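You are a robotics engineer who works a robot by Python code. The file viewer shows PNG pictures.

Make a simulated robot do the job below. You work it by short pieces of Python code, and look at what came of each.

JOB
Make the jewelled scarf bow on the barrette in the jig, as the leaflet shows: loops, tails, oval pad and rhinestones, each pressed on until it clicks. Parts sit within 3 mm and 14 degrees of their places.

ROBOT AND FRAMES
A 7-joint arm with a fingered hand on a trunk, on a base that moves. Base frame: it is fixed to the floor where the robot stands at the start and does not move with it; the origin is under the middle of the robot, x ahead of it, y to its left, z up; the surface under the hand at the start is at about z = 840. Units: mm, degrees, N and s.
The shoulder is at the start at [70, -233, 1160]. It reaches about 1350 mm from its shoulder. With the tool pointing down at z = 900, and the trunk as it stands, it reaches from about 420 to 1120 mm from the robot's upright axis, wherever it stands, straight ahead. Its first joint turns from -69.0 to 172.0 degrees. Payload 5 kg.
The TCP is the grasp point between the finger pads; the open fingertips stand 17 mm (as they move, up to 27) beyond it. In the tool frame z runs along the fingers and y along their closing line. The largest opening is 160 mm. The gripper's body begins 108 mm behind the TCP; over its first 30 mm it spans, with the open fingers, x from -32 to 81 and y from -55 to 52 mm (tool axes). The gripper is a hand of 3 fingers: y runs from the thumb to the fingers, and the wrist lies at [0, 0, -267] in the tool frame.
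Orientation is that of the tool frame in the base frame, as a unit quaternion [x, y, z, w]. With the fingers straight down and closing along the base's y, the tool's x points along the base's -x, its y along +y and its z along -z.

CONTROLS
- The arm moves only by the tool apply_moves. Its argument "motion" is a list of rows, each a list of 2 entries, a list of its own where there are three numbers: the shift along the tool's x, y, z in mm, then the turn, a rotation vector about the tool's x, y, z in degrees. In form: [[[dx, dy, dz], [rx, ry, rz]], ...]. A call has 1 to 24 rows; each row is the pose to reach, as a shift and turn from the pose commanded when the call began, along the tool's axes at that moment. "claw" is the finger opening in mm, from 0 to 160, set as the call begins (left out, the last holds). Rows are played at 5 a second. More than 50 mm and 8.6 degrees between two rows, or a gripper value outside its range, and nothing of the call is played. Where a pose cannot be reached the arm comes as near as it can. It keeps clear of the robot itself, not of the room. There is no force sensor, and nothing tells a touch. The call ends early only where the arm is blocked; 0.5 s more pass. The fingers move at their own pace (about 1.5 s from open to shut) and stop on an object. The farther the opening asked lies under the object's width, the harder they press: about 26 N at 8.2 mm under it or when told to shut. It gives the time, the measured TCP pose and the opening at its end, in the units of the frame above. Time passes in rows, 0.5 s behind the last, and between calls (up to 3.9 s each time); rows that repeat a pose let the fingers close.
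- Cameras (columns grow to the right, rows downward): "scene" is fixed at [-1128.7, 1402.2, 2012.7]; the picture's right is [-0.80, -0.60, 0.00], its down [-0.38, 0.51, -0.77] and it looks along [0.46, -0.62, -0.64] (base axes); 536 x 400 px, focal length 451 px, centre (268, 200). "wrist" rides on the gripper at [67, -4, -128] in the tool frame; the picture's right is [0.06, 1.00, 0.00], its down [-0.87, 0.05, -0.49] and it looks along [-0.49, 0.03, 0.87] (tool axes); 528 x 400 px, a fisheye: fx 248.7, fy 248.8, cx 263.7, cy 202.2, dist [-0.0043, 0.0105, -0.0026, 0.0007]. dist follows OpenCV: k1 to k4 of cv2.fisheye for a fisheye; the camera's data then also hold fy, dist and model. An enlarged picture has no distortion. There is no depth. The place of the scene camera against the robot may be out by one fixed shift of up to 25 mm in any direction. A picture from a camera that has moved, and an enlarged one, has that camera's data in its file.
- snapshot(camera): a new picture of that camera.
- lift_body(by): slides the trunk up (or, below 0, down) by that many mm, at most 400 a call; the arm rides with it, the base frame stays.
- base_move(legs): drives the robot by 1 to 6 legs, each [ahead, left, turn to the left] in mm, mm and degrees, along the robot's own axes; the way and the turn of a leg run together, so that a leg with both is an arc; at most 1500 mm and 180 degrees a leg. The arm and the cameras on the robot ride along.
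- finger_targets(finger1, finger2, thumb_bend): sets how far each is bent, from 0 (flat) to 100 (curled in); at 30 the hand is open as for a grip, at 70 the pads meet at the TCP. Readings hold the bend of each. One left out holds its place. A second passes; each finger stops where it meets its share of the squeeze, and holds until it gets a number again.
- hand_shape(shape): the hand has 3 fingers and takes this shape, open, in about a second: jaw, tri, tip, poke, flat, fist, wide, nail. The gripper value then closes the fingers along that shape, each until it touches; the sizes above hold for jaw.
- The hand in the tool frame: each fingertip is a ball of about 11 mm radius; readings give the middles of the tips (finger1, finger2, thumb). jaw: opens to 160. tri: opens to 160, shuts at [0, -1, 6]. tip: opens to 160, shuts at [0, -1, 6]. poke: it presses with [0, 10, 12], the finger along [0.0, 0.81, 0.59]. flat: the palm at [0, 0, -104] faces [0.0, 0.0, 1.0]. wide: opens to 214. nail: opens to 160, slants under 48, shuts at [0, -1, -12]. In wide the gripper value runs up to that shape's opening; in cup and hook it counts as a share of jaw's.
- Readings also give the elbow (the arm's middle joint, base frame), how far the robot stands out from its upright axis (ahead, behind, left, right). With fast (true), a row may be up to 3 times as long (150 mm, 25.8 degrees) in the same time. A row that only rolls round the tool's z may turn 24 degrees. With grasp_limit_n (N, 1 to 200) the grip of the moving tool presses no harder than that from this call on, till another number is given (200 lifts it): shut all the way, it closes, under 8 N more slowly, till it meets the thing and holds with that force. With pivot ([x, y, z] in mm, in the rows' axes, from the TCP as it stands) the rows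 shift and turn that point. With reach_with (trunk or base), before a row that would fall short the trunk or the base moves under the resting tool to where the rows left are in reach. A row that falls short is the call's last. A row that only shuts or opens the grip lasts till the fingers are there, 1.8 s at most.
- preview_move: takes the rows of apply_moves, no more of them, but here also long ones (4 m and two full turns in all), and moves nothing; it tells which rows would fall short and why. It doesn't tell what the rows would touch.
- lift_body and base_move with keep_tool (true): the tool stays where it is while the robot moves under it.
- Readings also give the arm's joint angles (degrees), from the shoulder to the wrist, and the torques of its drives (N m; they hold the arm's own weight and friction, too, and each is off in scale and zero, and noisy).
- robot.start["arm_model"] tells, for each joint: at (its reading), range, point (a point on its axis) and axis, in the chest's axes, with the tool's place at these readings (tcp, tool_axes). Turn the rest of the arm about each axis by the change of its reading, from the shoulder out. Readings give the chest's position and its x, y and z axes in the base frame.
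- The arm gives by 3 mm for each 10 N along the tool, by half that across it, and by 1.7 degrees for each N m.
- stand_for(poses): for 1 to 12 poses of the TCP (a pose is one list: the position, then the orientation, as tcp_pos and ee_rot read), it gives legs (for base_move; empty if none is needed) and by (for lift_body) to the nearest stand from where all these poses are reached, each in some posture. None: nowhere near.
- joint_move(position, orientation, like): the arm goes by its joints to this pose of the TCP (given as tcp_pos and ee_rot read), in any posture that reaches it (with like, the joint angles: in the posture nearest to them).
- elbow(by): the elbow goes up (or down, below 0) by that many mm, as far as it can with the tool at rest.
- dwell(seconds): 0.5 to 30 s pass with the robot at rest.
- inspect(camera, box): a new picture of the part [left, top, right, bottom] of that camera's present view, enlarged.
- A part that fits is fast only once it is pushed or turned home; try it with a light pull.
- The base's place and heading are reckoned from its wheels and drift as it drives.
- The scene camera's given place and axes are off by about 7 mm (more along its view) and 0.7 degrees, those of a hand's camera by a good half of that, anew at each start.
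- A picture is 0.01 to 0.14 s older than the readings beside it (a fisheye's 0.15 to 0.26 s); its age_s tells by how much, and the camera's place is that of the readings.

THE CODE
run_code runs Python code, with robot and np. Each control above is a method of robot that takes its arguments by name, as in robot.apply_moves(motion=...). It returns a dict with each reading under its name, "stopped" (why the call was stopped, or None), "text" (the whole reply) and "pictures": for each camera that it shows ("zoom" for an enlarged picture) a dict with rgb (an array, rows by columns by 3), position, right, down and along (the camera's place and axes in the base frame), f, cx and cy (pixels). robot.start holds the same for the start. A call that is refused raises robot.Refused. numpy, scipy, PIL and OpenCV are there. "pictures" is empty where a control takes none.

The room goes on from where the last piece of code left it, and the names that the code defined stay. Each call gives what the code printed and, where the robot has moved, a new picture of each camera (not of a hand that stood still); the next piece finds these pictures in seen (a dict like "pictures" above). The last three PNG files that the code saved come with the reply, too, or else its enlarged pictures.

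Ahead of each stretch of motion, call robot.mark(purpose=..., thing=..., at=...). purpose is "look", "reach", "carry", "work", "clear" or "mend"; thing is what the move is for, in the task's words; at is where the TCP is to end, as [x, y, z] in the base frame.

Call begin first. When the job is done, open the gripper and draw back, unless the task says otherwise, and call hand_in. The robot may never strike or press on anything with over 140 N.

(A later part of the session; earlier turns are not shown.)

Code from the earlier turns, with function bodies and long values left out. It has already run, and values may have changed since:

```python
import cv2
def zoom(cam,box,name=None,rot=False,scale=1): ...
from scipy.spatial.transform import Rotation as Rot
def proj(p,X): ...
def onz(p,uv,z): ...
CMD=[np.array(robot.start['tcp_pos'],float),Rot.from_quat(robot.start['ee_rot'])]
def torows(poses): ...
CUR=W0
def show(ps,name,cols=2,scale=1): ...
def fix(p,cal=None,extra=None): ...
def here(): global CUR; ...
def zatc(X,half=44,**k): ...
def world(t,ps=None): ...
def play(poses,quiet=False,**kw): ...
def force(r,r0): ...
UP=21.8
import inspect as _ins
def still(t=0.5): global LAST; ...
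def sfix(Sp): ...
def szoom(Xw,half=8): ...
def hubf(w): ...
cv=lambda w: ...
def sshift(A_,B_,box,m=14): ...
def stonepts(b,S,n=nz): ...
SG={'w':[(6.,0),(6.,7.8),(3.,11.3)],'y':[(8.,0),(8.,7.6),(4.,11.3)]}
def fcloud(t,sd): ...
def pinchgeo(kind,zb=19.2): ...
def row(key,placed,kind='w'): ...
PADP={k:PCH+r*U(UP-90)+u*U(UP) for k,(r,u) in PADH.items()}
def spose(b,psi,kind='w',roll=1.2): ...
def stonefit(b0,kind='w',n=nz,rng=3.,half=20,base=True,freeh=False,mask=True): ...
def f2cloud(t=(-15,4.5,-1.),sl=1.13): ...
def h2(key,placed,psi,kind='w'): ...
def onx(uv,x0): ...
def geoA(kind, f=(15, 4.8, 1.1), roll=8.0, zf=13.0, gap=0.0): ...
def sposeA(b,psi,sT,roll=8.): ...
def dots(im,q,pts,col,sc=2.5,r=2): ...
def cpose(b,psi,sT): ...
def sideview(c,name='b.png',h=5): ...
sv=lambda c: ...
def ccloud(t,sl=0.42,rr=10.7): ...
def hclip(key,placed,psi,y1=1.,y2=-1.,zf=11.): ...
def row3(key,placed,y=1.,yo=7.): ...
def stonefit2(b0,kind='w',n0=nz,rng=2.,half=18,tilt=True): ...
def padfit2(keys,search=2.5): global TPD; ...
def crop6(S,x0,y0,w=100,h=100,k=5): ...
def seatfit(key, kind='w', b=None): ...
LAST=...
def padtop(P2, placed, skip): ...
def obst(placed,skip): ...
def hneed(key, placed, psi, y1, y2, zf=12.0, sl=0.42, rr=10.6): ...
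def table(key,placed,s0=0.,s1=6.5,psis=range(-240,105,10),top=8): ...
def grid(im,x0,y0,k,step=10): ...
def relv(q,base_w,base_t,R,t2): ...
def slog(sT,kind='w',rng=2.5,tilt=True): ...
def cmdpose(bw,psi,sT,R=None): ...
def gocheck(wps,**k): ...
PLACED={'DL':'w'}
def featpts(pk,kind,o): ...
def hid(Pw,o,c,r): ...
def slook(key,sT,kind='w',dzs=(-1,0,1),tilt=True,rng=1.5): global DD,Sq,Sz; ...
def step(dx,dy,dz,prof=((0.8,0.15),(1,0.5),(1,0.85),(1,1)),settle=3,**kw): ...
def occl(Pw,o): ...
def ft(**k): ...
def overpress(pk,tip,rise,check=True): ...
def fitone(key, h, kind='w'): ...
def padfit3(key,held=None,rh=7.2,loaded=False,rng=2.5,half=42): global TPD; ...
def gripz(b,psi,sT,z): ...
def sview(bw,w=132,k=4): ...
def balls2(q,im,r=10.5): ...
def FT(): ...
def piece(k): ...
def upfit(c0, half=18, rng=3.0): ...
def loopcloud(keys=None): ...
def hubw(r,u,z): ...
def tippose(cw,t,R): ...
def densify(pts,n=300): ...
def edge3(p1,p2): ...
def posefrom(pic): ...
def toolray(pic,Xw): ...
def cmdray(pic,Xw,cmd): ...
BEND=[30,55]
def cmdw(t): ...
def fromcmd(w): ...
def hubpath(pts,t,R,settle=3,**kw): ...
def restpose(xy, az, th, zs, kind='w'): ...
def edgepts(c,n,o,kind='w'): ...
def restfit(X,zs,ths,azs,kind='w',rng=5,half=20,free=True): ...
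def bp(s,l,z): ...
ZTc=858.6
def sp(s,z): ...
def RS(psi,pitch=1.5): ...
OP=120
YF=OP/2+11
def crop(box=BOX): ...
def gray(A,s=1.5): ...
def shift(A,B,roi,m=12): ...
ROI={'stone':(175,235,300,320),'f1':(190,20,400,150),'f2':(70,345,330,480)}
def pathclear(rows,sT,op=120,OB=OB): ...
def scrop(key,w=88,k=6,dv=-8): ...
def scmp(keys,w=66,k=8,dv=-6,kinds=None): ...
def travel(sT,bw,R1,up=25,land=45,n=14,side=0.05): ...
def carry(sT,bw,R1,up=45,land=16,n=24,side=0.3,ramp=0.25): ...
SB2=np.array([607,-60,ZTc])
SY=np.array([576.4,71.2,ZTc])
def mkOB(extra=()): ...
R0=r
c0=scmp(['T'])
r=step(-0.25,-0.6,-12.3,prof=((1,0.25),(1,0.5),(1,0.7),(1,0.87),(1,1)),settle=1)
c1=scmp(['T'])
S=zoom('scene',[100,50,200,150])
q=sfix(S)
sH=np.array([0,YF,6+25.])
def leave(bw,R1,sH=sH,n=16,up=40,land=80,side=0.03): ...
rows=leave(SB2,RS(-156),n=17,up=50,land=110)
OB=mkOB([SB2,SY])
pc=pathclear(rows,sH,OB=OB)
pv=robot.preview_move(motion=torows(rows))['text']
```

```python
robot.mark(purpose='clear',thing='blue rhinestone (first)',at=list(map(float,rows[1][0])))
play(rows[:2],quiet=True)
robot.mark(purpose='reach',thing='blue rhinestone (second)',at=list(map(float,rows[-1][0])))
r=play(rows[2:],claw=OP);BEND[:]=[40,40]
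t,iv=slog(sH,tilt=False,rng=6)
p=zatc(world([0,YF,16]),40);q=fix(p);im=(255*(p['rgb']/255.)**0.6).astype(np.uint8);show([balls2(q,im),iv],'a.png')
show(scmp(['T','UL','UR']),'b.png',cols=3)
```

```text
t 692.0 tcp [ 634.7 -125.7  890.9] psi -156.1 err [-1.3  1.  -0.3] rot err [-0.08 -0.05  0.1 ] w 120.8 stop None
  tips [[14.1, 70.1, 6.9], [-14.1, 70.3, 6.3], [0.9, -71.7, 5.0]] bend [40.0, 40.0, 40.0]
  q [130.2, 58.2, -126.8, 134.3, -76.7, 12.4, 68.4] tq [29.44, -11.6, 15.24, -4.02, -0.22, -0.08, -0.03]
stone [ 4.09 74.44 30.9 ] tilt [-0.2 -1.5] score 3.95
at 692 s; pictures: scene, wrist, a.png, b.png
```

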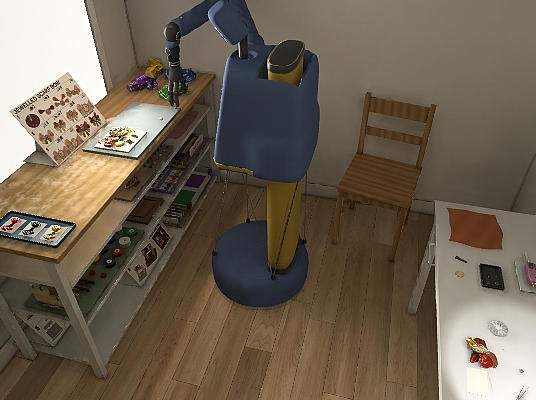

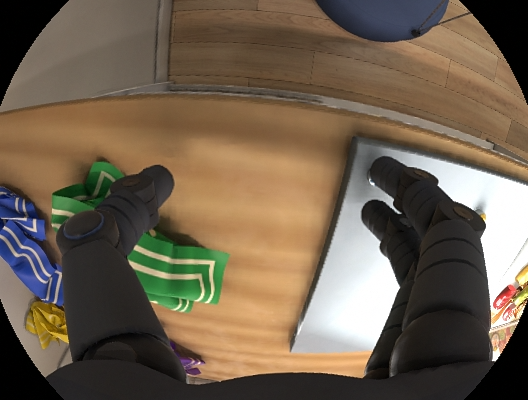

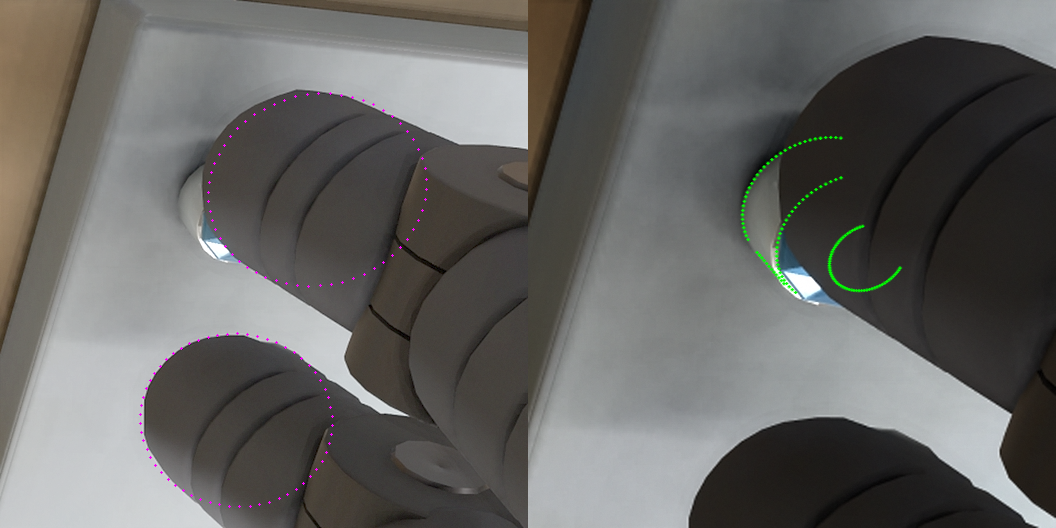

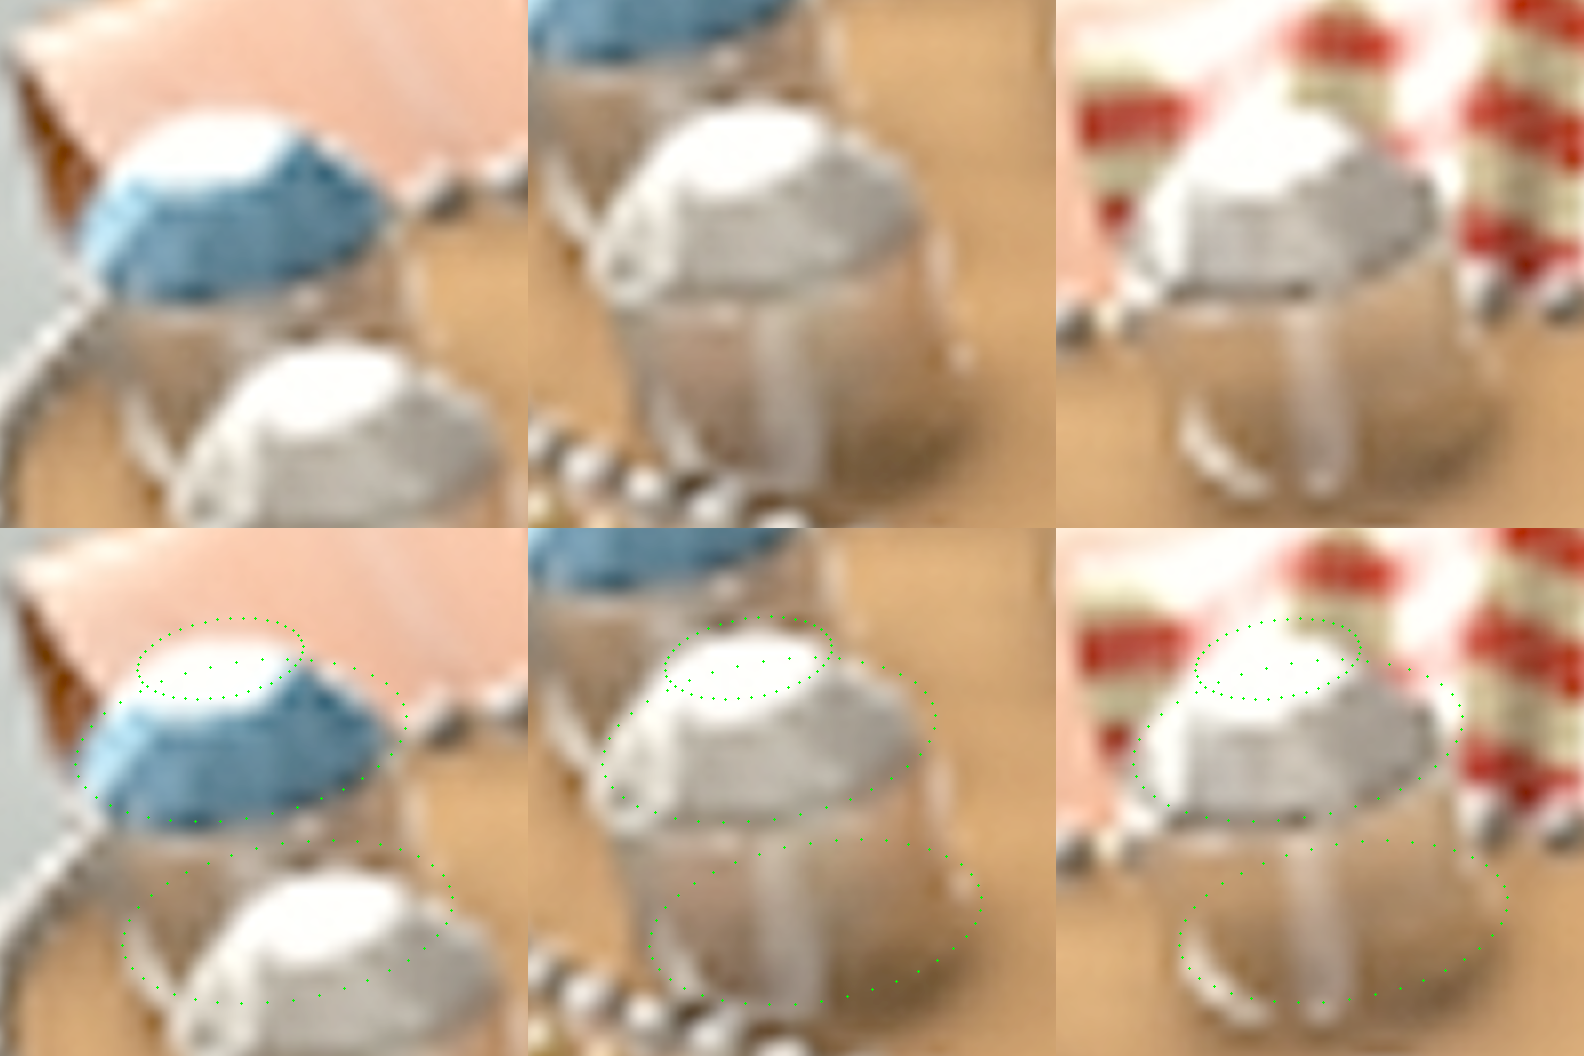

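```python
r=step(4.0,2.9,-9,prof=((0.6,0.1),(1,0.4),(1,0.8),(1,1)),settle=2);R0=r
t,iv=slog([0,71,21.9],tilt=False,rng=2.5)
p=zatc(world([0,YF,12]),30);q=fix(p);im=(255*(p['rgb']/255.)**0.6).astype(np.uint8)
S=szoom(SB2+[0,0,8],8);u,v=proj(sfix(S),SB2+[0,0,8])[0];show([balls2(q,im),iv,(255*(crop6(S,int(u)-78,int(v)-66,132,132,4)/255.)**0.6).astype(np.uint8)],'a.png',cols=3)
```

```text
t 693.3 tcp [ 630.3 -124.7  882. ] psi -156.1 err [-0.9  1.  -0.2] rot err [-0.08 -0.05  0.1 ] w 120.8 stop None
  tips [[14.1, 70.1, 6.9], [-14.1, 70.3, 6.3], [0.9, -71.7, 5.0]] bend [40.0, 40.0, 40.0]
  q [130.2, 57.8, -127.9, 134.8, -75.6, 11.6, 69.1] tq [29.5, -12.28, 14.6, -2.19, -0.16, -0.02, 0.1]
stone [ 0.45 71.86 21.88] tilt [-0.  -1.5] score 5.72
at 693 s; pictures: scene, wrist, a.png
```

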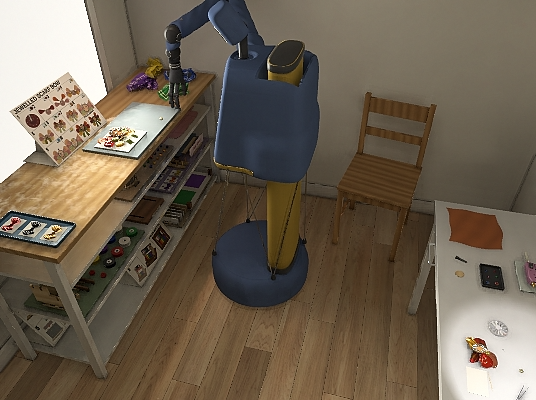

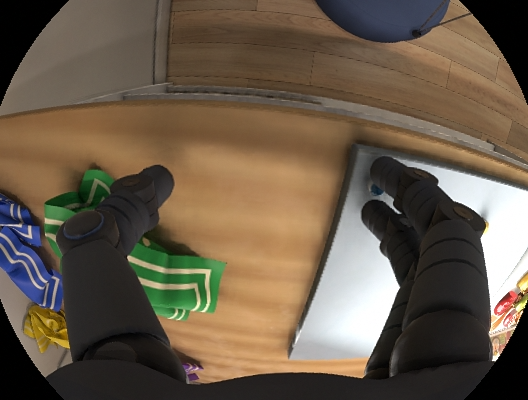

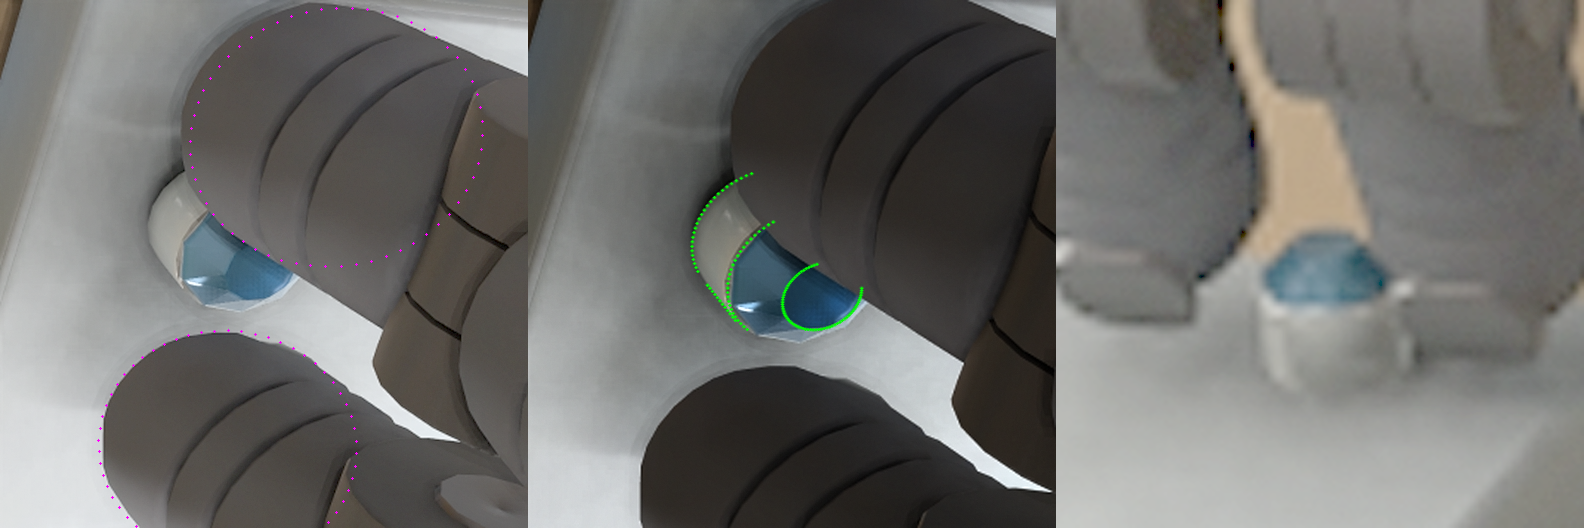

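```python
robot.mark(purpose='reach',thing='blue rhinestone (second): clip between two fingers',at=list(map(float,CMD[0]-[0,0,8.7])))
r=step(0.35,0.55,-8.7,prof=((1,0.1),(1,0.4),(1,0.68),(1,0.9),(1,1)),settle=1);F=force(r,R0);print(F)
t,iv0=slog([0,71,17],tilt=False,rng=2);A0=crop();ims=[iv0]
p0,Rc=CMD[0].copy(),CMD[1]
if abs(t[1]-70.8)<1.0 and abs(t[0]-0.3)<0.5:
    robot.mark(purpose='carry',thing='blue rhinestone (second): lift',at=list(map(float,p0+[0,0,9])))
    r=play([(p0+[0,0,3],Rc),(p0+[0,0,6],Rc),(p0+[0,0,8.5],Rc),(p0+[0,0,9],Rc),(p0+[0,0,9.004],Rc)]);print(force(r,R0))
    t,iv=slog([0,71,18.3],tilt=True,rng=2);A=crop();ims.append(iv)
show(ims,'a.png')
```

```text
t 694.6 tcp [ 630.  -122.9  876.2] psi -156.0 err [-0.7  2.4  2.7] rot err [-1.12 -0.15 -0.01] w 119.6 stop None
  tips [[14.6, 69.9, 5.9], [-14.1, 70.3, 6.3], [0.9, -71.7, 5.0]] bend [40.0, 40.0, 40.0]
  q [129.4, 58.5, -127.9, 134.5, -74.8, 11.3, 68.4] tq [25.99, -11.2, 10.98, -1.34, -0.23, -0.09, 0.0]
[-0.2  0.4  8.4]
stone [ 0.11 70.27 17.  ] tilt [-0.1 -0.4] score 6.15
t 696.0 tcp [ 631.1 -122.1  882.2] psi -156.1 err [ 0.4  3.2 -0.3] rot err [ 0.05 -0.14  0.1 ] w 120.8 stop None
  tips [[14.4, 70.7, 6.0], [-14.6, 69.5, 8.1], [0.9, -71.7, 5.0]] bend [40.0, 40.0, 40.0]
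  q [129.9, 57.8, -127.4, 134.9, -75.8, 11.6, 69.2] tq [30.08, -11.72, 13.62, -3.02, -0.28, -0.08, 0.2]
[-0.3  0.6 -0.1]
stone [ 3.1  69.47 18.33] tilt [ 0.3 -3.8] score 5.80
at 696 s; pictures: scene, wrist, a.png
```

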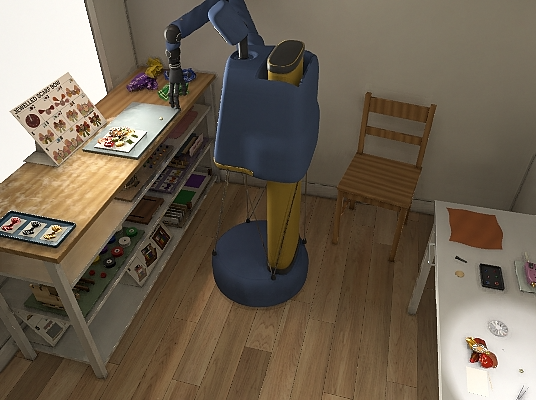

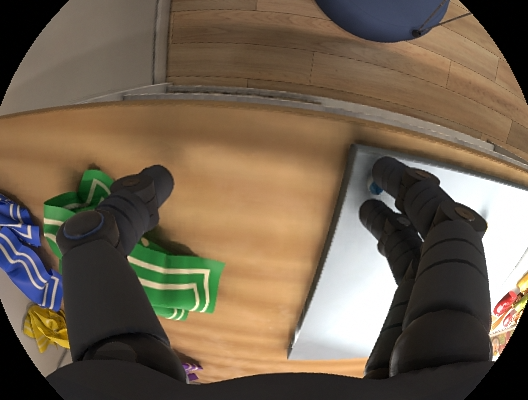

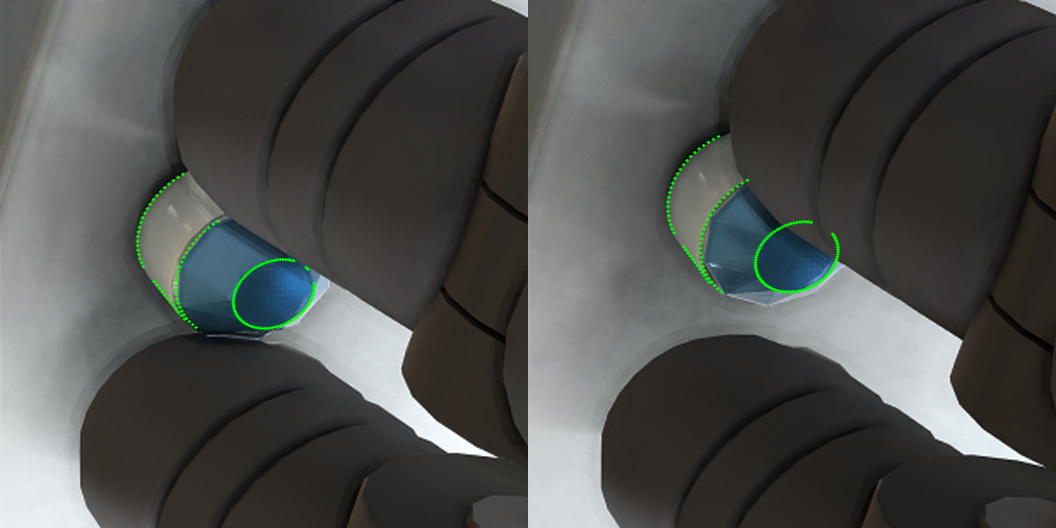

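```python
still(0.5);print(LAST['fingertips']);R0=LAST
t,iv=slog([1,71,22.2],tilt=False,rng=2.5)
p=zatc(world([0,YF,12]),30);q=fix(p);im=(255*(p['rgb']/255.)**0.6).astype(np.uint8)
S=szoom(SB2+[0,0,8],8);u,v=proj(sfix(S),SB2+[0,0,8])[0];show([balls2(q,im),iv,(255*(crop6(S,int(u)-78,int(v)-66,132,132,4)/255.)**0.6).astype(np.uint8)],'a.png',cols=3)
```

```text
[[14.4, 70.7, 6.0], [-15.2, 71.4, 6.3], [0.9, -71.7, 5.0]]
stone [ 1.29 71.22 22.19] tilt [-0.2 -1.5] score 6.20
at 697 s; pictures: scene, wrist, a.png
```

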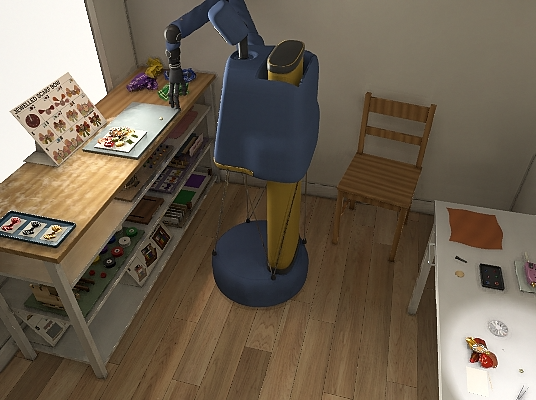

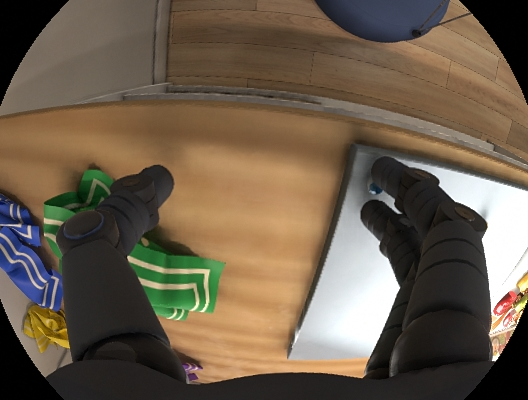

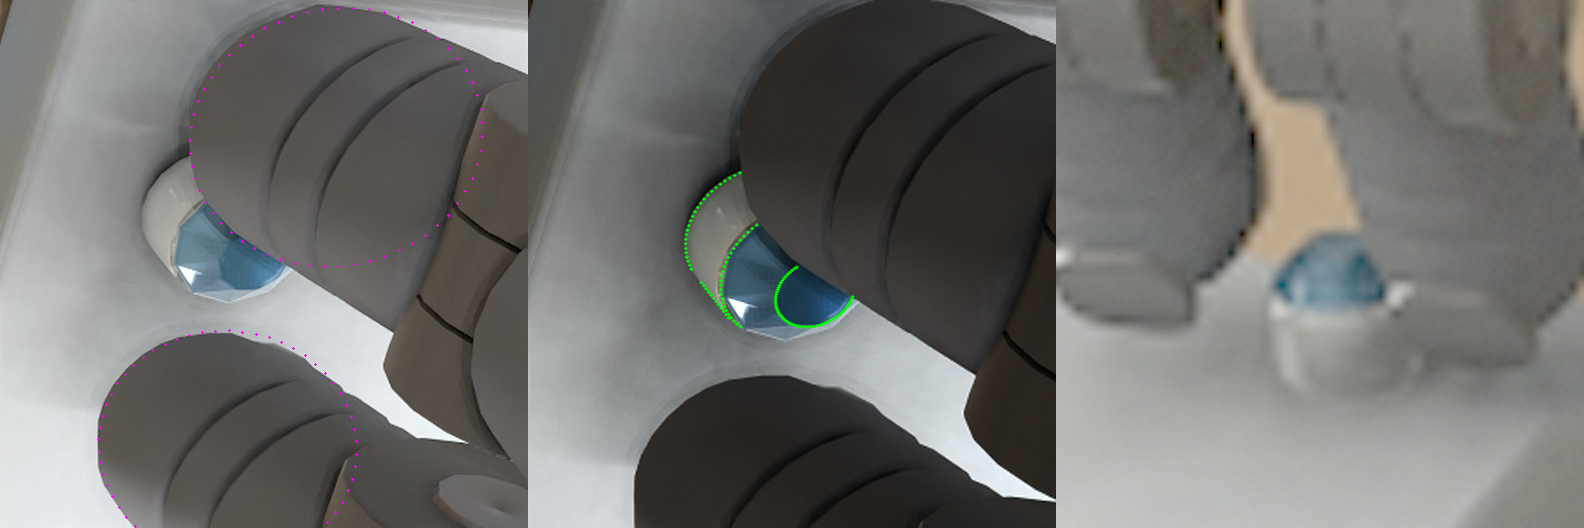

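```python
robot.mark(purpose='mend',thing='blue rhinestone (second): clip it again',at=list(map(float,CMD[0]-[0,0,8.5])))
r=step(1.2,-0.45,-1.6,prof=((1,0.5),(1,1)),settle=1)
t,iv0=slog([0,71.3,20.6],tilt=False,rng=2);ims=[iv0]
if abs(t[0])<0.6 and abs(t[1]-71.6)<0.6:
    p0,Rc=CMD[0].copy(),CMD[1]
    r=play([(p0+[0,0,z],Rc) for z in (-2.3,-4.6,-6.2,-6.8,-6.8005,-5.8,-4.6,-3.4,-2.2,-1,0.5,2,2.2,2.201)]);print(force(r,R0))
    t,iv=slog([0,71,18.3],tilt=True,rng=3);A=crop();ims.append(iv)
show(ims,'a.png')
```

```text
t 697.2 tcp [ 629.2 -123.7  880.8] psi -156.1 err [-0.5  2.5 -0.1] rot err [ 0.05 -0.14  0.1 ] w 119.7 stop None
  tips [[14.4, 70.7, 6.0], [-15.2, 71.4, 6.3], [0.9, -71.7, 5.0]] bend [40.0, 40.0, 40.0]
  q [129.8, 58.0, -127.5, 135.0, -75.8, 11.4, 69.2] tq [30.45, -12.29, 14.64, -3.62, -0.23, 0.32, 0.31]
stone [ 0.06 71.67 20.59] tilt [-0.1 -1.4] score 6.10
t 700.5 tcp [ 628.5 -123.4  884.3] psi -156.1 err [-1.2  2.8  1.2] rot err [ 0.05 -0.14  0.1 ] w 120.1 stop None
  tips [[14.4, 70.7, 6.0], [-15.0, 70.1, 6.1], [0.9, -71.7, 5.0]] bend [40.0, 40.0, 40.0]
  q [129.8, 58.1, -127.0, 135.0, -76.1, 11.6, 69.2] tq [30.04, -11.62, 13.76, -3.07, -0.41, -0.1, 0.19]
[-0.5  0.  -1.9]
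stone [ 0.25 71.25 18.29] tilt [ 0.1 -2.2] score 6.29
at 701 s; pictures: scene, wrist, a.png
```

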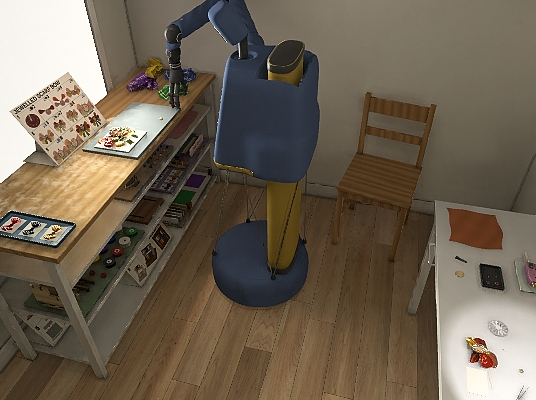

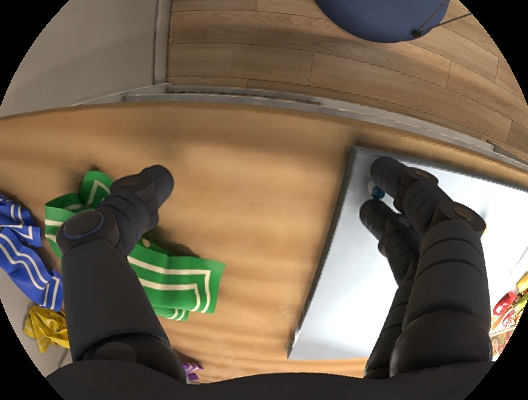

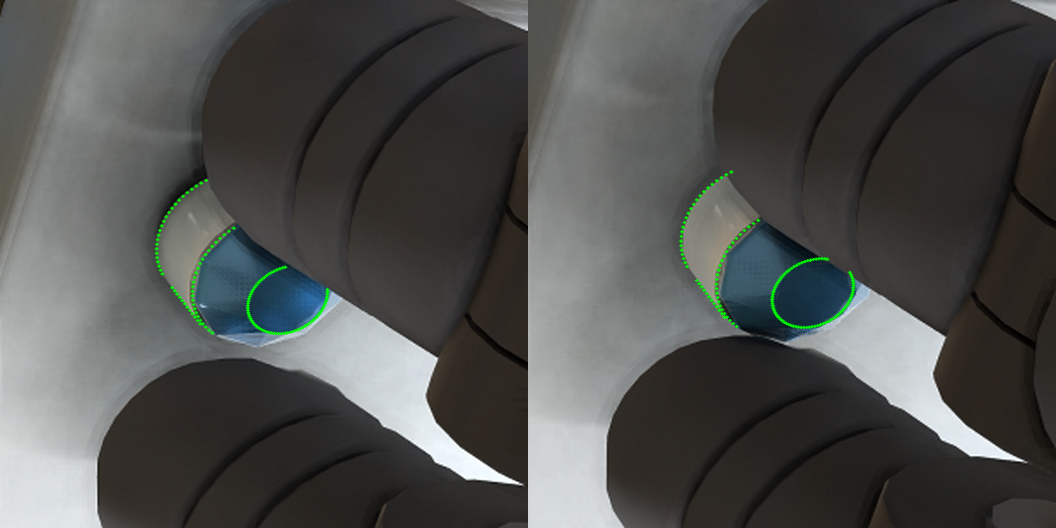

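```python
sT=np.array([0.1,71.1,18.3])
rows=carry(sT,PADP['B']+[1.0,0.9,-3.35+8.5],RS(-153.5),up=55,land=42,side=0.06,n=24,ramp=0.2)
OB=mkOB([SY]);pc=pathclear(rows,sT,OB=OB);print(pc);pv=robot.preview_move(motion=torows(rows))['text'];print(pv)
if 'every row is in reach' in pv and pc[:,3:6].min()>2.5:
    robot.mark(purpose='carry',thing='blue rhinestone (second) to bottom pad peg',at=list(map(float,rows[-1][0])))
    r=play(rows);B=crop();print({k:shift(A,B,v) for k,v in ROI.items()})
    still(0.5)
    tS,nS=slook('B',[0,71,18.3])
```

```text
[[ 366.1 -147.3  865.   118.2  111.3  255.   118.5  263.7]
 [ 362.2 -146.   871.3  114.6  107.8  251.4  114.5  265.8]
 [ 352.3 -142.6  879.7  105.6   99.2  242.1  104.8  267.3]
 [ 337.3 -137.5  888.    92.2   86.6  227.9   90.7  267.1]
 [ 319.5 -131.5  895.1   77.2   72.9  211.4   74.9  265.4]
 [ 301.1 -125.3  900.9   63.4   61.   194.7   60.3  262.8]
 [ 282.6 -119.1  905.8   52.3   52.4  178.1   48.4  259.7]
 [ 263.8 -112.7  910.    45.6   48.5  162.1   41.6  256.2]
 [ 245.  -106.4  913.6   45.    50.   146.7   41.3  252.3]
 [ 226.1 -100.   916.8   48.4   56.   132.2   46.2  248.1]
 [ 207.1  -93.6  919.5   55.7   66.1  118.9   56.   243.7]
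 [ 188.1  -87.1  921.9   67.3   79.   107.3   69.6  239. ]
 [ 169.   -80.7  923.8   81.6   94.1   98.1   85.4  234.2]
 [ 149.9  -74.3  925.4   90.    81.1   91.4   84.2  229.1]
 [ 130.8  -67.8  926.5   74.9   67.1   88.1   68.4  223.8]
 [ 111.7  -61.3  927.2   61.6   55.6   88.1   54.7  218.3]
 [  92.5  -54.9  927.4   51.2   46.8   91.4   44.4  212.6]
 [  73.4  -48.4  927.    45.    35.1   97.9   37.   206.6]
 [  54.3  -41.9  925.8   37.    28.8  106.6   27.1  200.2]
 [  35.4  -35.6  923.4   31.1   19.1   95.1   23.8  193.3]
 [  18.8  -30.   919.6   25.5    9.9   78.8   12.7  186.4]
 [   7.   -26.   914.6   16.8    6.4   66.1    8.   180.4]
 [   1.5  -24.1  909.7   11.     4.6   58.6    2.7  176.3]
 [   0.5  -23.8  908.2    9.5    2.9   56.8    1.1  175.2]]
every row is in reach
fingertips at the last pose, as now bent (base frame): [[566.0, 320.0, 919.0], [593.0, 333.0, 919.0], [643.0, 199.0, 925.0]]
t 705.9 tcp [610.6 264.3 927.3] psi -153.6 err [-0.8  3.3 -0.8] rot err [0.   0.12 0.12] w 118.9 stop None
  tips [[14.4, 70.7, 6.0], [-14.4, 71.0, 5.2], [0.9, -71.7, 5.0]] bend [40.0, 40.0, 40.0]
  q [121.0, 16.7, -113.4, 111.6, -68.0, 22.4, 88.0] tq [44.09, 1.83, 14.61, -7.07, -0.17, 0.02, 0.02]
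{'stone': array([5.4, 1.8]), 'f1': array([12,  5]), 'f2': array([10. ,  6.5])}
pad fit [ 0.03  1.38  0.44 -0.34] score 5.56 483 pts; B peg in tool [ 1.36 70.57 23.61]
stone base [ 0.16 70.21 18.24] axis (tool x,y) [-10.1   1.3] 3.67
-1 base minus seat (tool x, tool y, up) [-1.66  0.28  7.72]
0 base minus seat (tool x, tool y, up) [-1.22 -0.22  8.72]
1 base minus seat (tool x, tool y, up) [-0.77 -0.73  9.72]
at 706 s; pictures: scene, wrist, b.png, a.png
```

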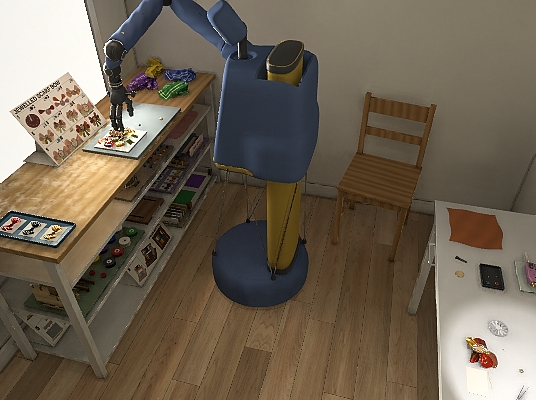

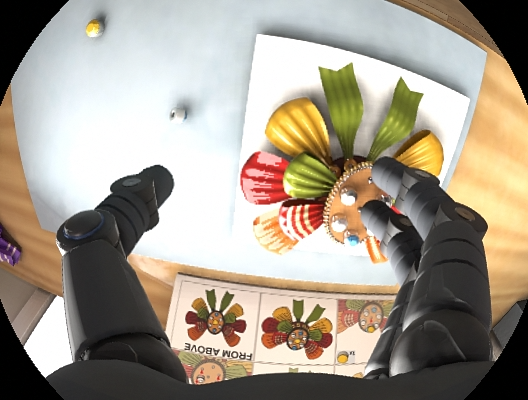

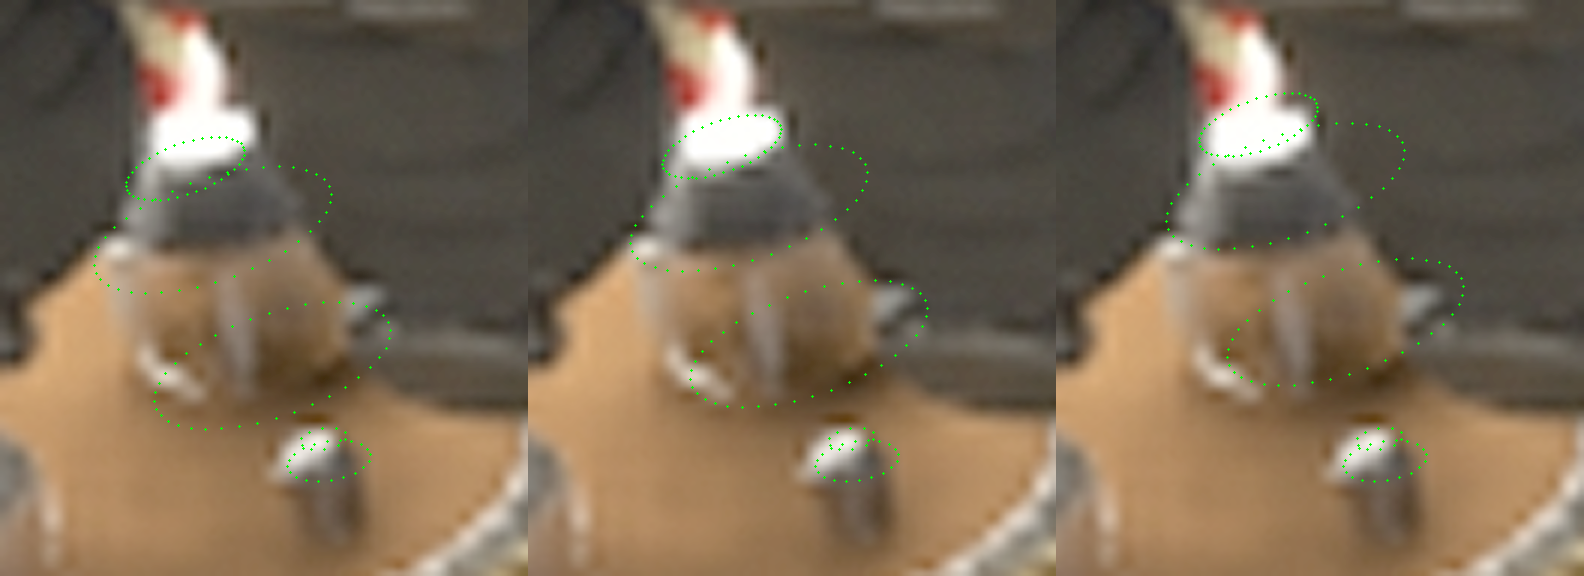

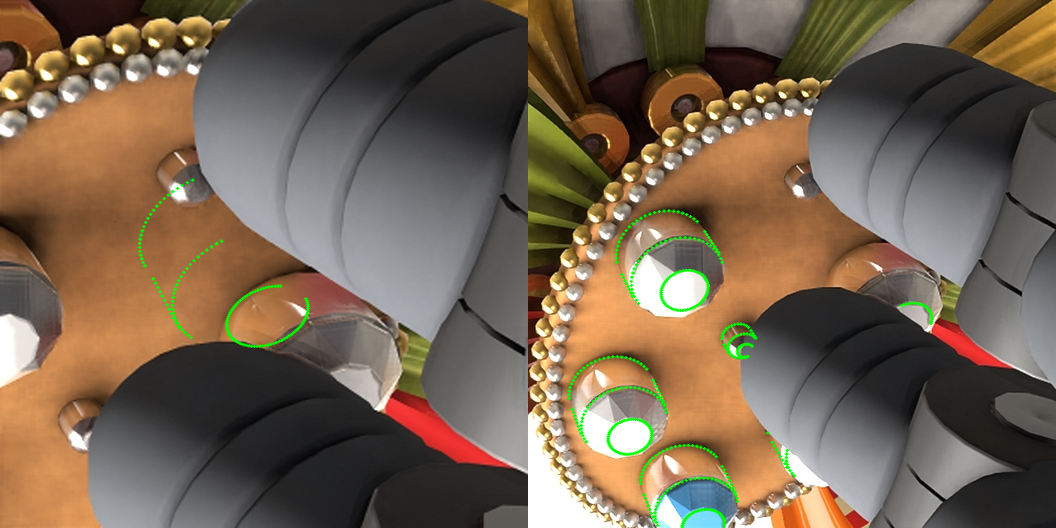

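```python
here();X=onz(fix(CUR),(177,114),ZTc+6);print(hubf(X),X)
p=zatc(X,16);S=szoom(X,8);u,v=proj(sfix(S),X)[0]
c,n,x,iv=restfit(X,ZTc,[90],list(range(0,360,20)),rng=4,half=16,free=False);print(hubf(c))
show([p['rgb'],iv,(255*(crop6(S,int(u)-78,int(v)-66,132,132,4)/255.)**0.8).astype(np.uint8)],'a.png',cols=3)
```

```text
[149.8 -44.3 864.6] [615.69747744 180.55098381 864.6       ]
base [154.  -42.7 863.9] hub azimuth -3 turn 90 score 4.23
[152.7 -43.3 864.6]
at 706 s; pictures: a.png
```

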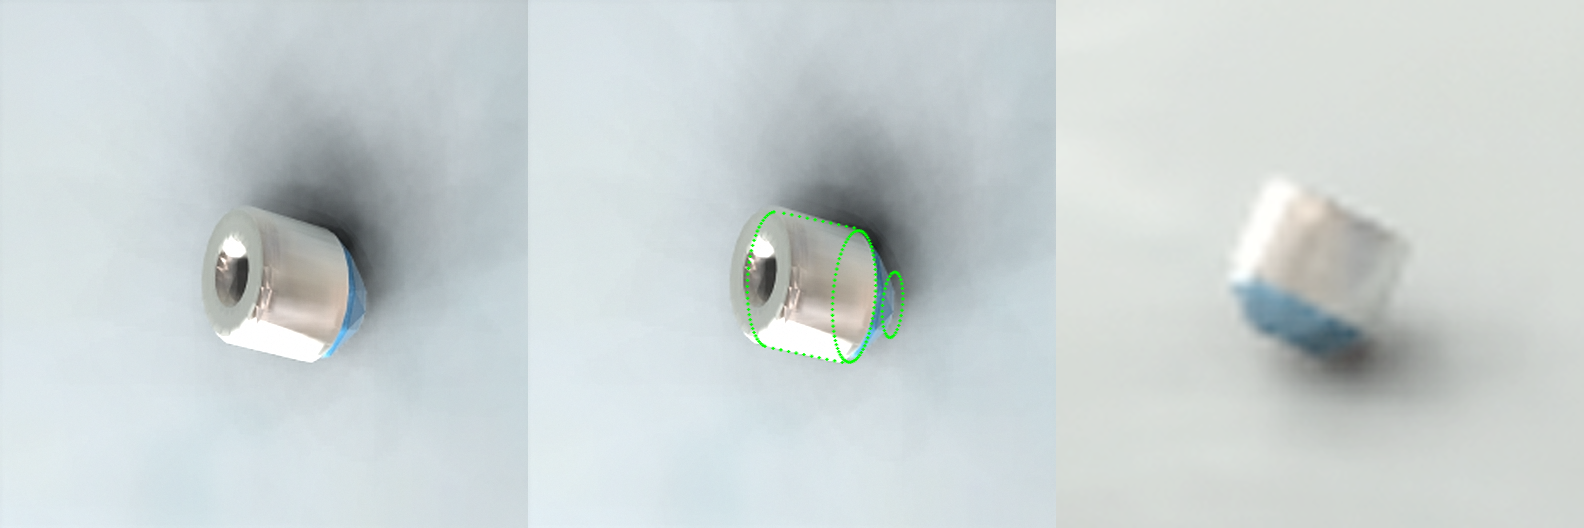

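```python
c,n,x,iv=restfit(X+[0,0,2],ZTc-0.5,[40,49,60],[UP-90+a for a in (-30,-15,0,15,30)],rng=5,half=16,free=True);print(hubf(c),n)
q=sfix(S);im=crop6(S,int(u)-78,int(v)-66,132,132,4).copy()
for a,b_ in (proj(q,stonepts(c,SG['w'],n))-[int(u)-78,int(v)-66]+0.5)*4:cv2.circle(im,(int(a),int(b_)),1,(0,160,0),-1)
show([iv,im],'a.png')
```

```text
base [153.2 -44.2 867.4] hub azimuth -27 turn 47 score 5.19
[151.9 -44.8 868. ] [ 0.06873434  0.72285873 -0.6875688 ]
at 706 s; pictures: a.png
```

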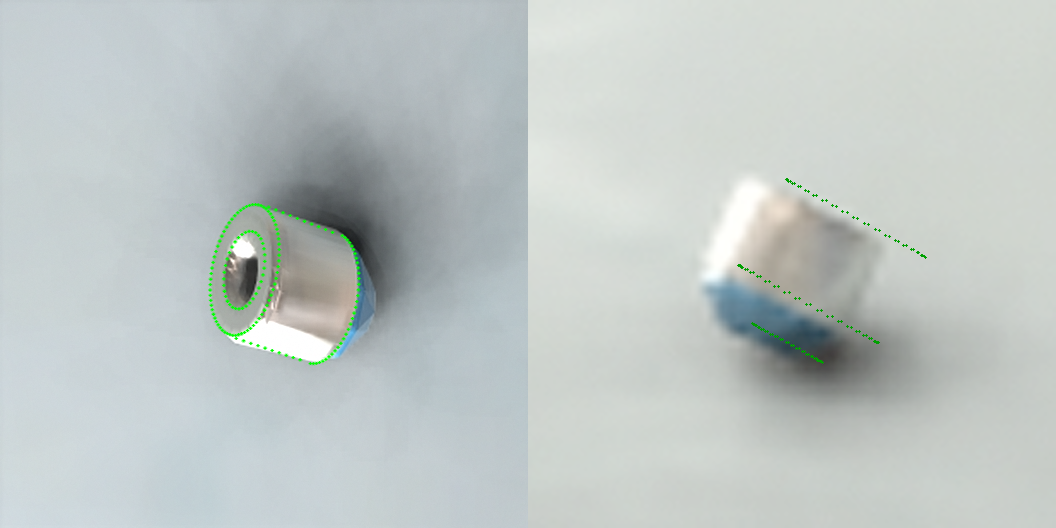

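```python
T1=np.array([15,70.8,6.0]);RW=RS(-153.5)*Rot.from_rotvec([0,np.radians(-5),0])
az=np.radians(-27);dS=np.array([np.cos(az),np.sin(az)]);G0=np.array([152.5,-44.5])-2.0*dS
def sp(s,z,G=None,d=None):
    G=G0 if G is None else G;d=dS if d is None else d;return (*(G+s*d),ZTc+z)
bw=hubw(*sp(-23.5,14.5))
rows=carry(T1,bw,RW,up=32,land=65,side=0.03,n=11,ramp=0.35);rows+=[(rows[-1][0]-[0,0,0.002*i],rows[-1][1]) for i in (1,2,3)]
OB=mkOB([SY]);pc=pathclear(rows,T1,OB=OB);print(pc);pv=robot.preview_move(motion=torows(rows))['text'];print(pv)
if 'every row is in reach' in pv and pc[:,3:6].min()>2.5:
    robot.mark(purpose='mend',thing='dropped blue rhinestone: fingertip behind it',at=list(map(float,rows[-1][0])))
    r=play(rows)
    X=fromcmd(hubw(152.5,-44.5,ZTc+9));zs=fromcmd(hubw(152.5,-44.5,ZTc-0.5))[2]
    c,n,x,iv=restfit(X,zs,[49],[UP-90+a for a in (-45,-30,-15)],rng=4,half=20,free=False)
    p=zatc(world([10,62,10]),34);q=fix(p);im=(255*(p['rgb']/255.)**0.6).astype(np.uint8);show([balls2(q,im),iv],'a.png')
```

```text
[[  2.4 -38.6 923.   11.6   5.2  58.9  18.8 176.5]
 [  9.  -38.3 930.6  19.2   9.8  68.9  26.4 180.1]
 [ 25.2 -37.6 936.   23.8  14.8  84.6  30.6 182.3]
 [ 46.  -36.7 936.5  28.2  25.3 101.8  35.7 181.9]
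 [ 66.7 -35.7 933.   27.9  27.3 117.7  35.2 179.4]
 [ 86.7 -34.8 926.1  32.7  31.2 112.1  39.4 175.2]
 [104.9 -34.  915.6  31.3  25.4 108.   38.4 169.2]
 [119.6 -33.4 901.   30.5  22.4 105.2  36.7 161.2]
 [127.4 -33.  885.8  31.4  22.  103.3  36.8 153.1]
 [129.6 -32.9 875.7  32.2  22.4 102.5  37.1 147.9]
 [129.8 -32.9 873.1  32.5  22.5 102.3  37.1 146.5]
 [129.8 -32.9 873.1  32.5  22.5 102.3  37.1 146.5]
 [129.8 -32.9 873.1  32.5  22.5 102.3  37.1 146.5]
 [129.8 -32.9 873.1  32.5  22.5 102.3  37.1 146.5]]
every row is in reach
fingertips at the last pose, as now bent (base frame): [[619.0, 204.0, 873.0], [645.0, 217.0, 875.0], [696.0, 83.0, 879.0]]
t 709.3 tcp [663.2 146.  883. ] psi -153.1 err [-0.5  2.   1. ] rot err [-0.22  0.   -0.27] w 118.9 stop None
  tips [[14.4, 70.7, 6.0], [-14.4, 71.0, 5.2], [0.9, -71.7, 5.0]] bend [40.0, 40.0, 40.0]
  q [120.7, 29.2, -119.4, 120.3, -66.2, 11.0, 82.2] tq [43.68, -0.61, 16.57, -4.9, -0.24, -0.14, 0.02]
base [151.6 -44.7 867.8] hub azimuth -20 turn 49 score 6.00
at 709 s; pictures: scene, wrist, a.png
```

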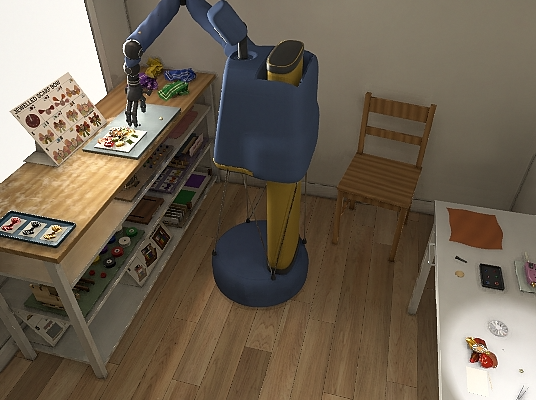

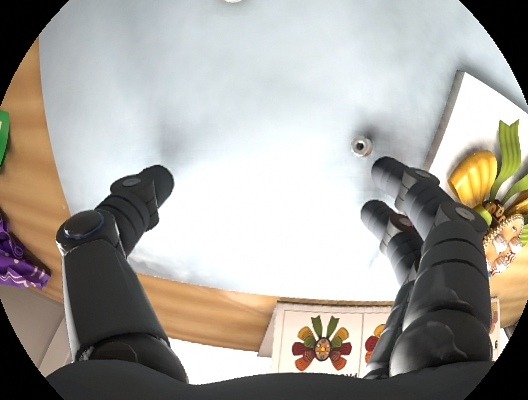

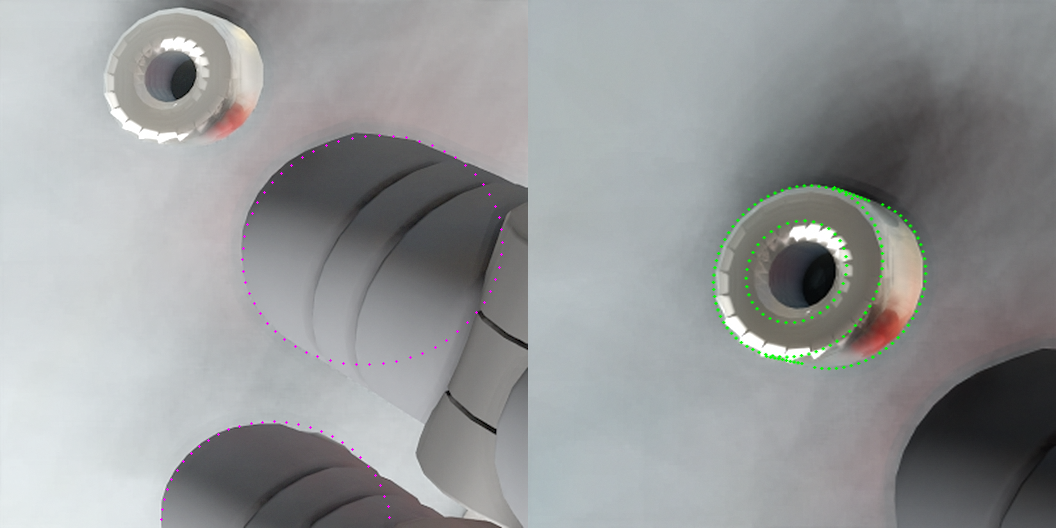

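```python
az=np.radians(-20);dS=np.array([np.cos(az),np.sin(az)]);G0=np.array([151.6,-44.7])-2.0*dS
pts=[(-21.3,12.6),(-19.6,11.7),(-18,12.2),(-16.3,13.2),(-14.6,14.2),(-13,15.0),(-12.0,15.4)]
robot.mark(purpose='mend',thing='dropped blue rhinestone: tip it onto its side',at=list(map(float,tippose(hubw(*sp(*pts[-1])),T1,RW)[0])))
r=hubpath([sp(*a) for a in pts],T1,RW,settle=3)
X=fromcmd(hubw(*sp(6,6)));zs=fromcmd(hubw(*sp(6,-0.5)))[2]
c,n,x,iv=restfit(X,zs,[49,60,75,90],[UP-90+a for a in (-35,-20,-5)],rng=5,half=22,free=True)
p=zatc(world([14,60,10]),34);q=fix(p);im=(255*(p['rgb']/255.)**0.6).astype(np.uint8);show([balls2(q,im),iv],'a.png')
```

```text
t 711.4 tcp [660.4 136.9 882.5] psi -153.1 err [-0.1  3.5 -0.4] rot err [-0.22  0.   -0.27] w 118.9 stop None
  tips [[14.4, 70.7, 6.0], [-14.4, 71.0, 5.2], [0.9, -71.7, 5.0]] bend [40.0, 40.0, 40.0]
  q [120.9, 30.2, -119.3, 121.5, -66.4, 10.8, 82.4] tq [41.99, -1.71, 13.78, -5.43, -0.52, -0.01, 0.14]
base [155.9 -43.  867.5] hub azimuth -10 turn 55 score 6.30
at 711 s; pictures: scene, wrist, a.png
```

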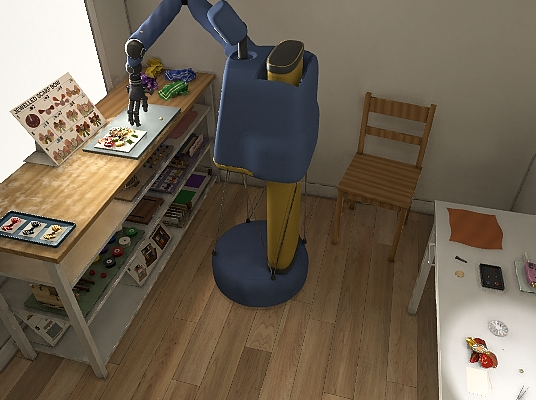

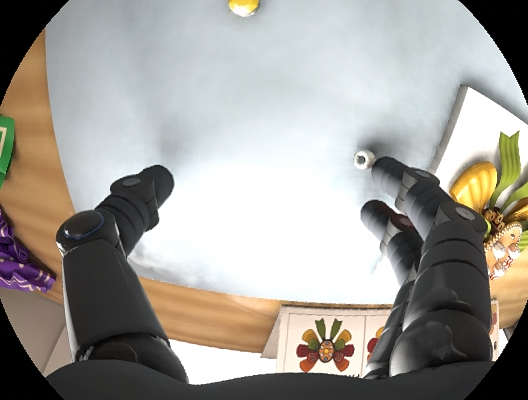

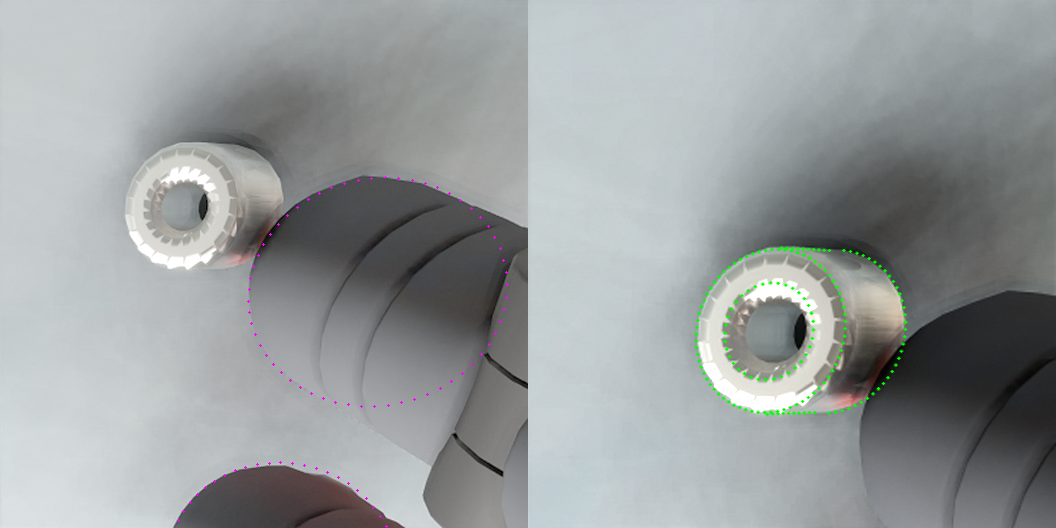

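```python
b=hubf(cmdw(T1));az=np.radians(-9);dS=np.array([np.cos(az),np.sin(az)]);z0=b[2]-ZTc
pts=[sp(s,z0+z,G=b[:2]) for s,z in ((1.3,0.9),(2.6,1.7),(3.8,2.3),(4.8,2.7))]
r=hubpath(pts,T1,RW,settle=4)
X=fromcmd(hubw(160,-43.5,ZTc+6));zs=fromcmd(hubw(160,-43.5,ZTc-0.5))[2]
c,n,x,iv=restfit(X,zs,[49,60,75,90],[UP-90+a for a in (-25,-10,5)],rng=5,half=22,free=True)
p=zatc(world([14,60,10]),34);q=fix(p);im=(255*(p['rgb']/255.)**0.6).astype(np.uint8);show([balls2(q,im),iv],'a.png');print(hubf(cmdw(T1))-[0,0,ZTc])
```

```text
t 713.1 tcp [660.3 133.3 885.5] psi -153.1 err [-1.2  4.5 -0.1] rot err [-0.22  0.   -0.27] w 118.9 stop None
  tips [[14.4, 70.7, 6.0], [-14.4, 71.0, 5.2], [0.9, -71.7, 5.0]] bend [40.0, 40.0, 40.0]
  q [121.6, 30.5, -120.0, 121.7, -66.0, 11.0, 82.1] tq [41.71, -2.19, 15.14, -4.25, -0.34, -0.08, 0.02]
base [161.1 -45.2 864.1] hub azimuth -12 turn 92 score 5.88
[143.1 -40.7  18.1]
at 713 s; pictures: scene, wrist, a.png
```

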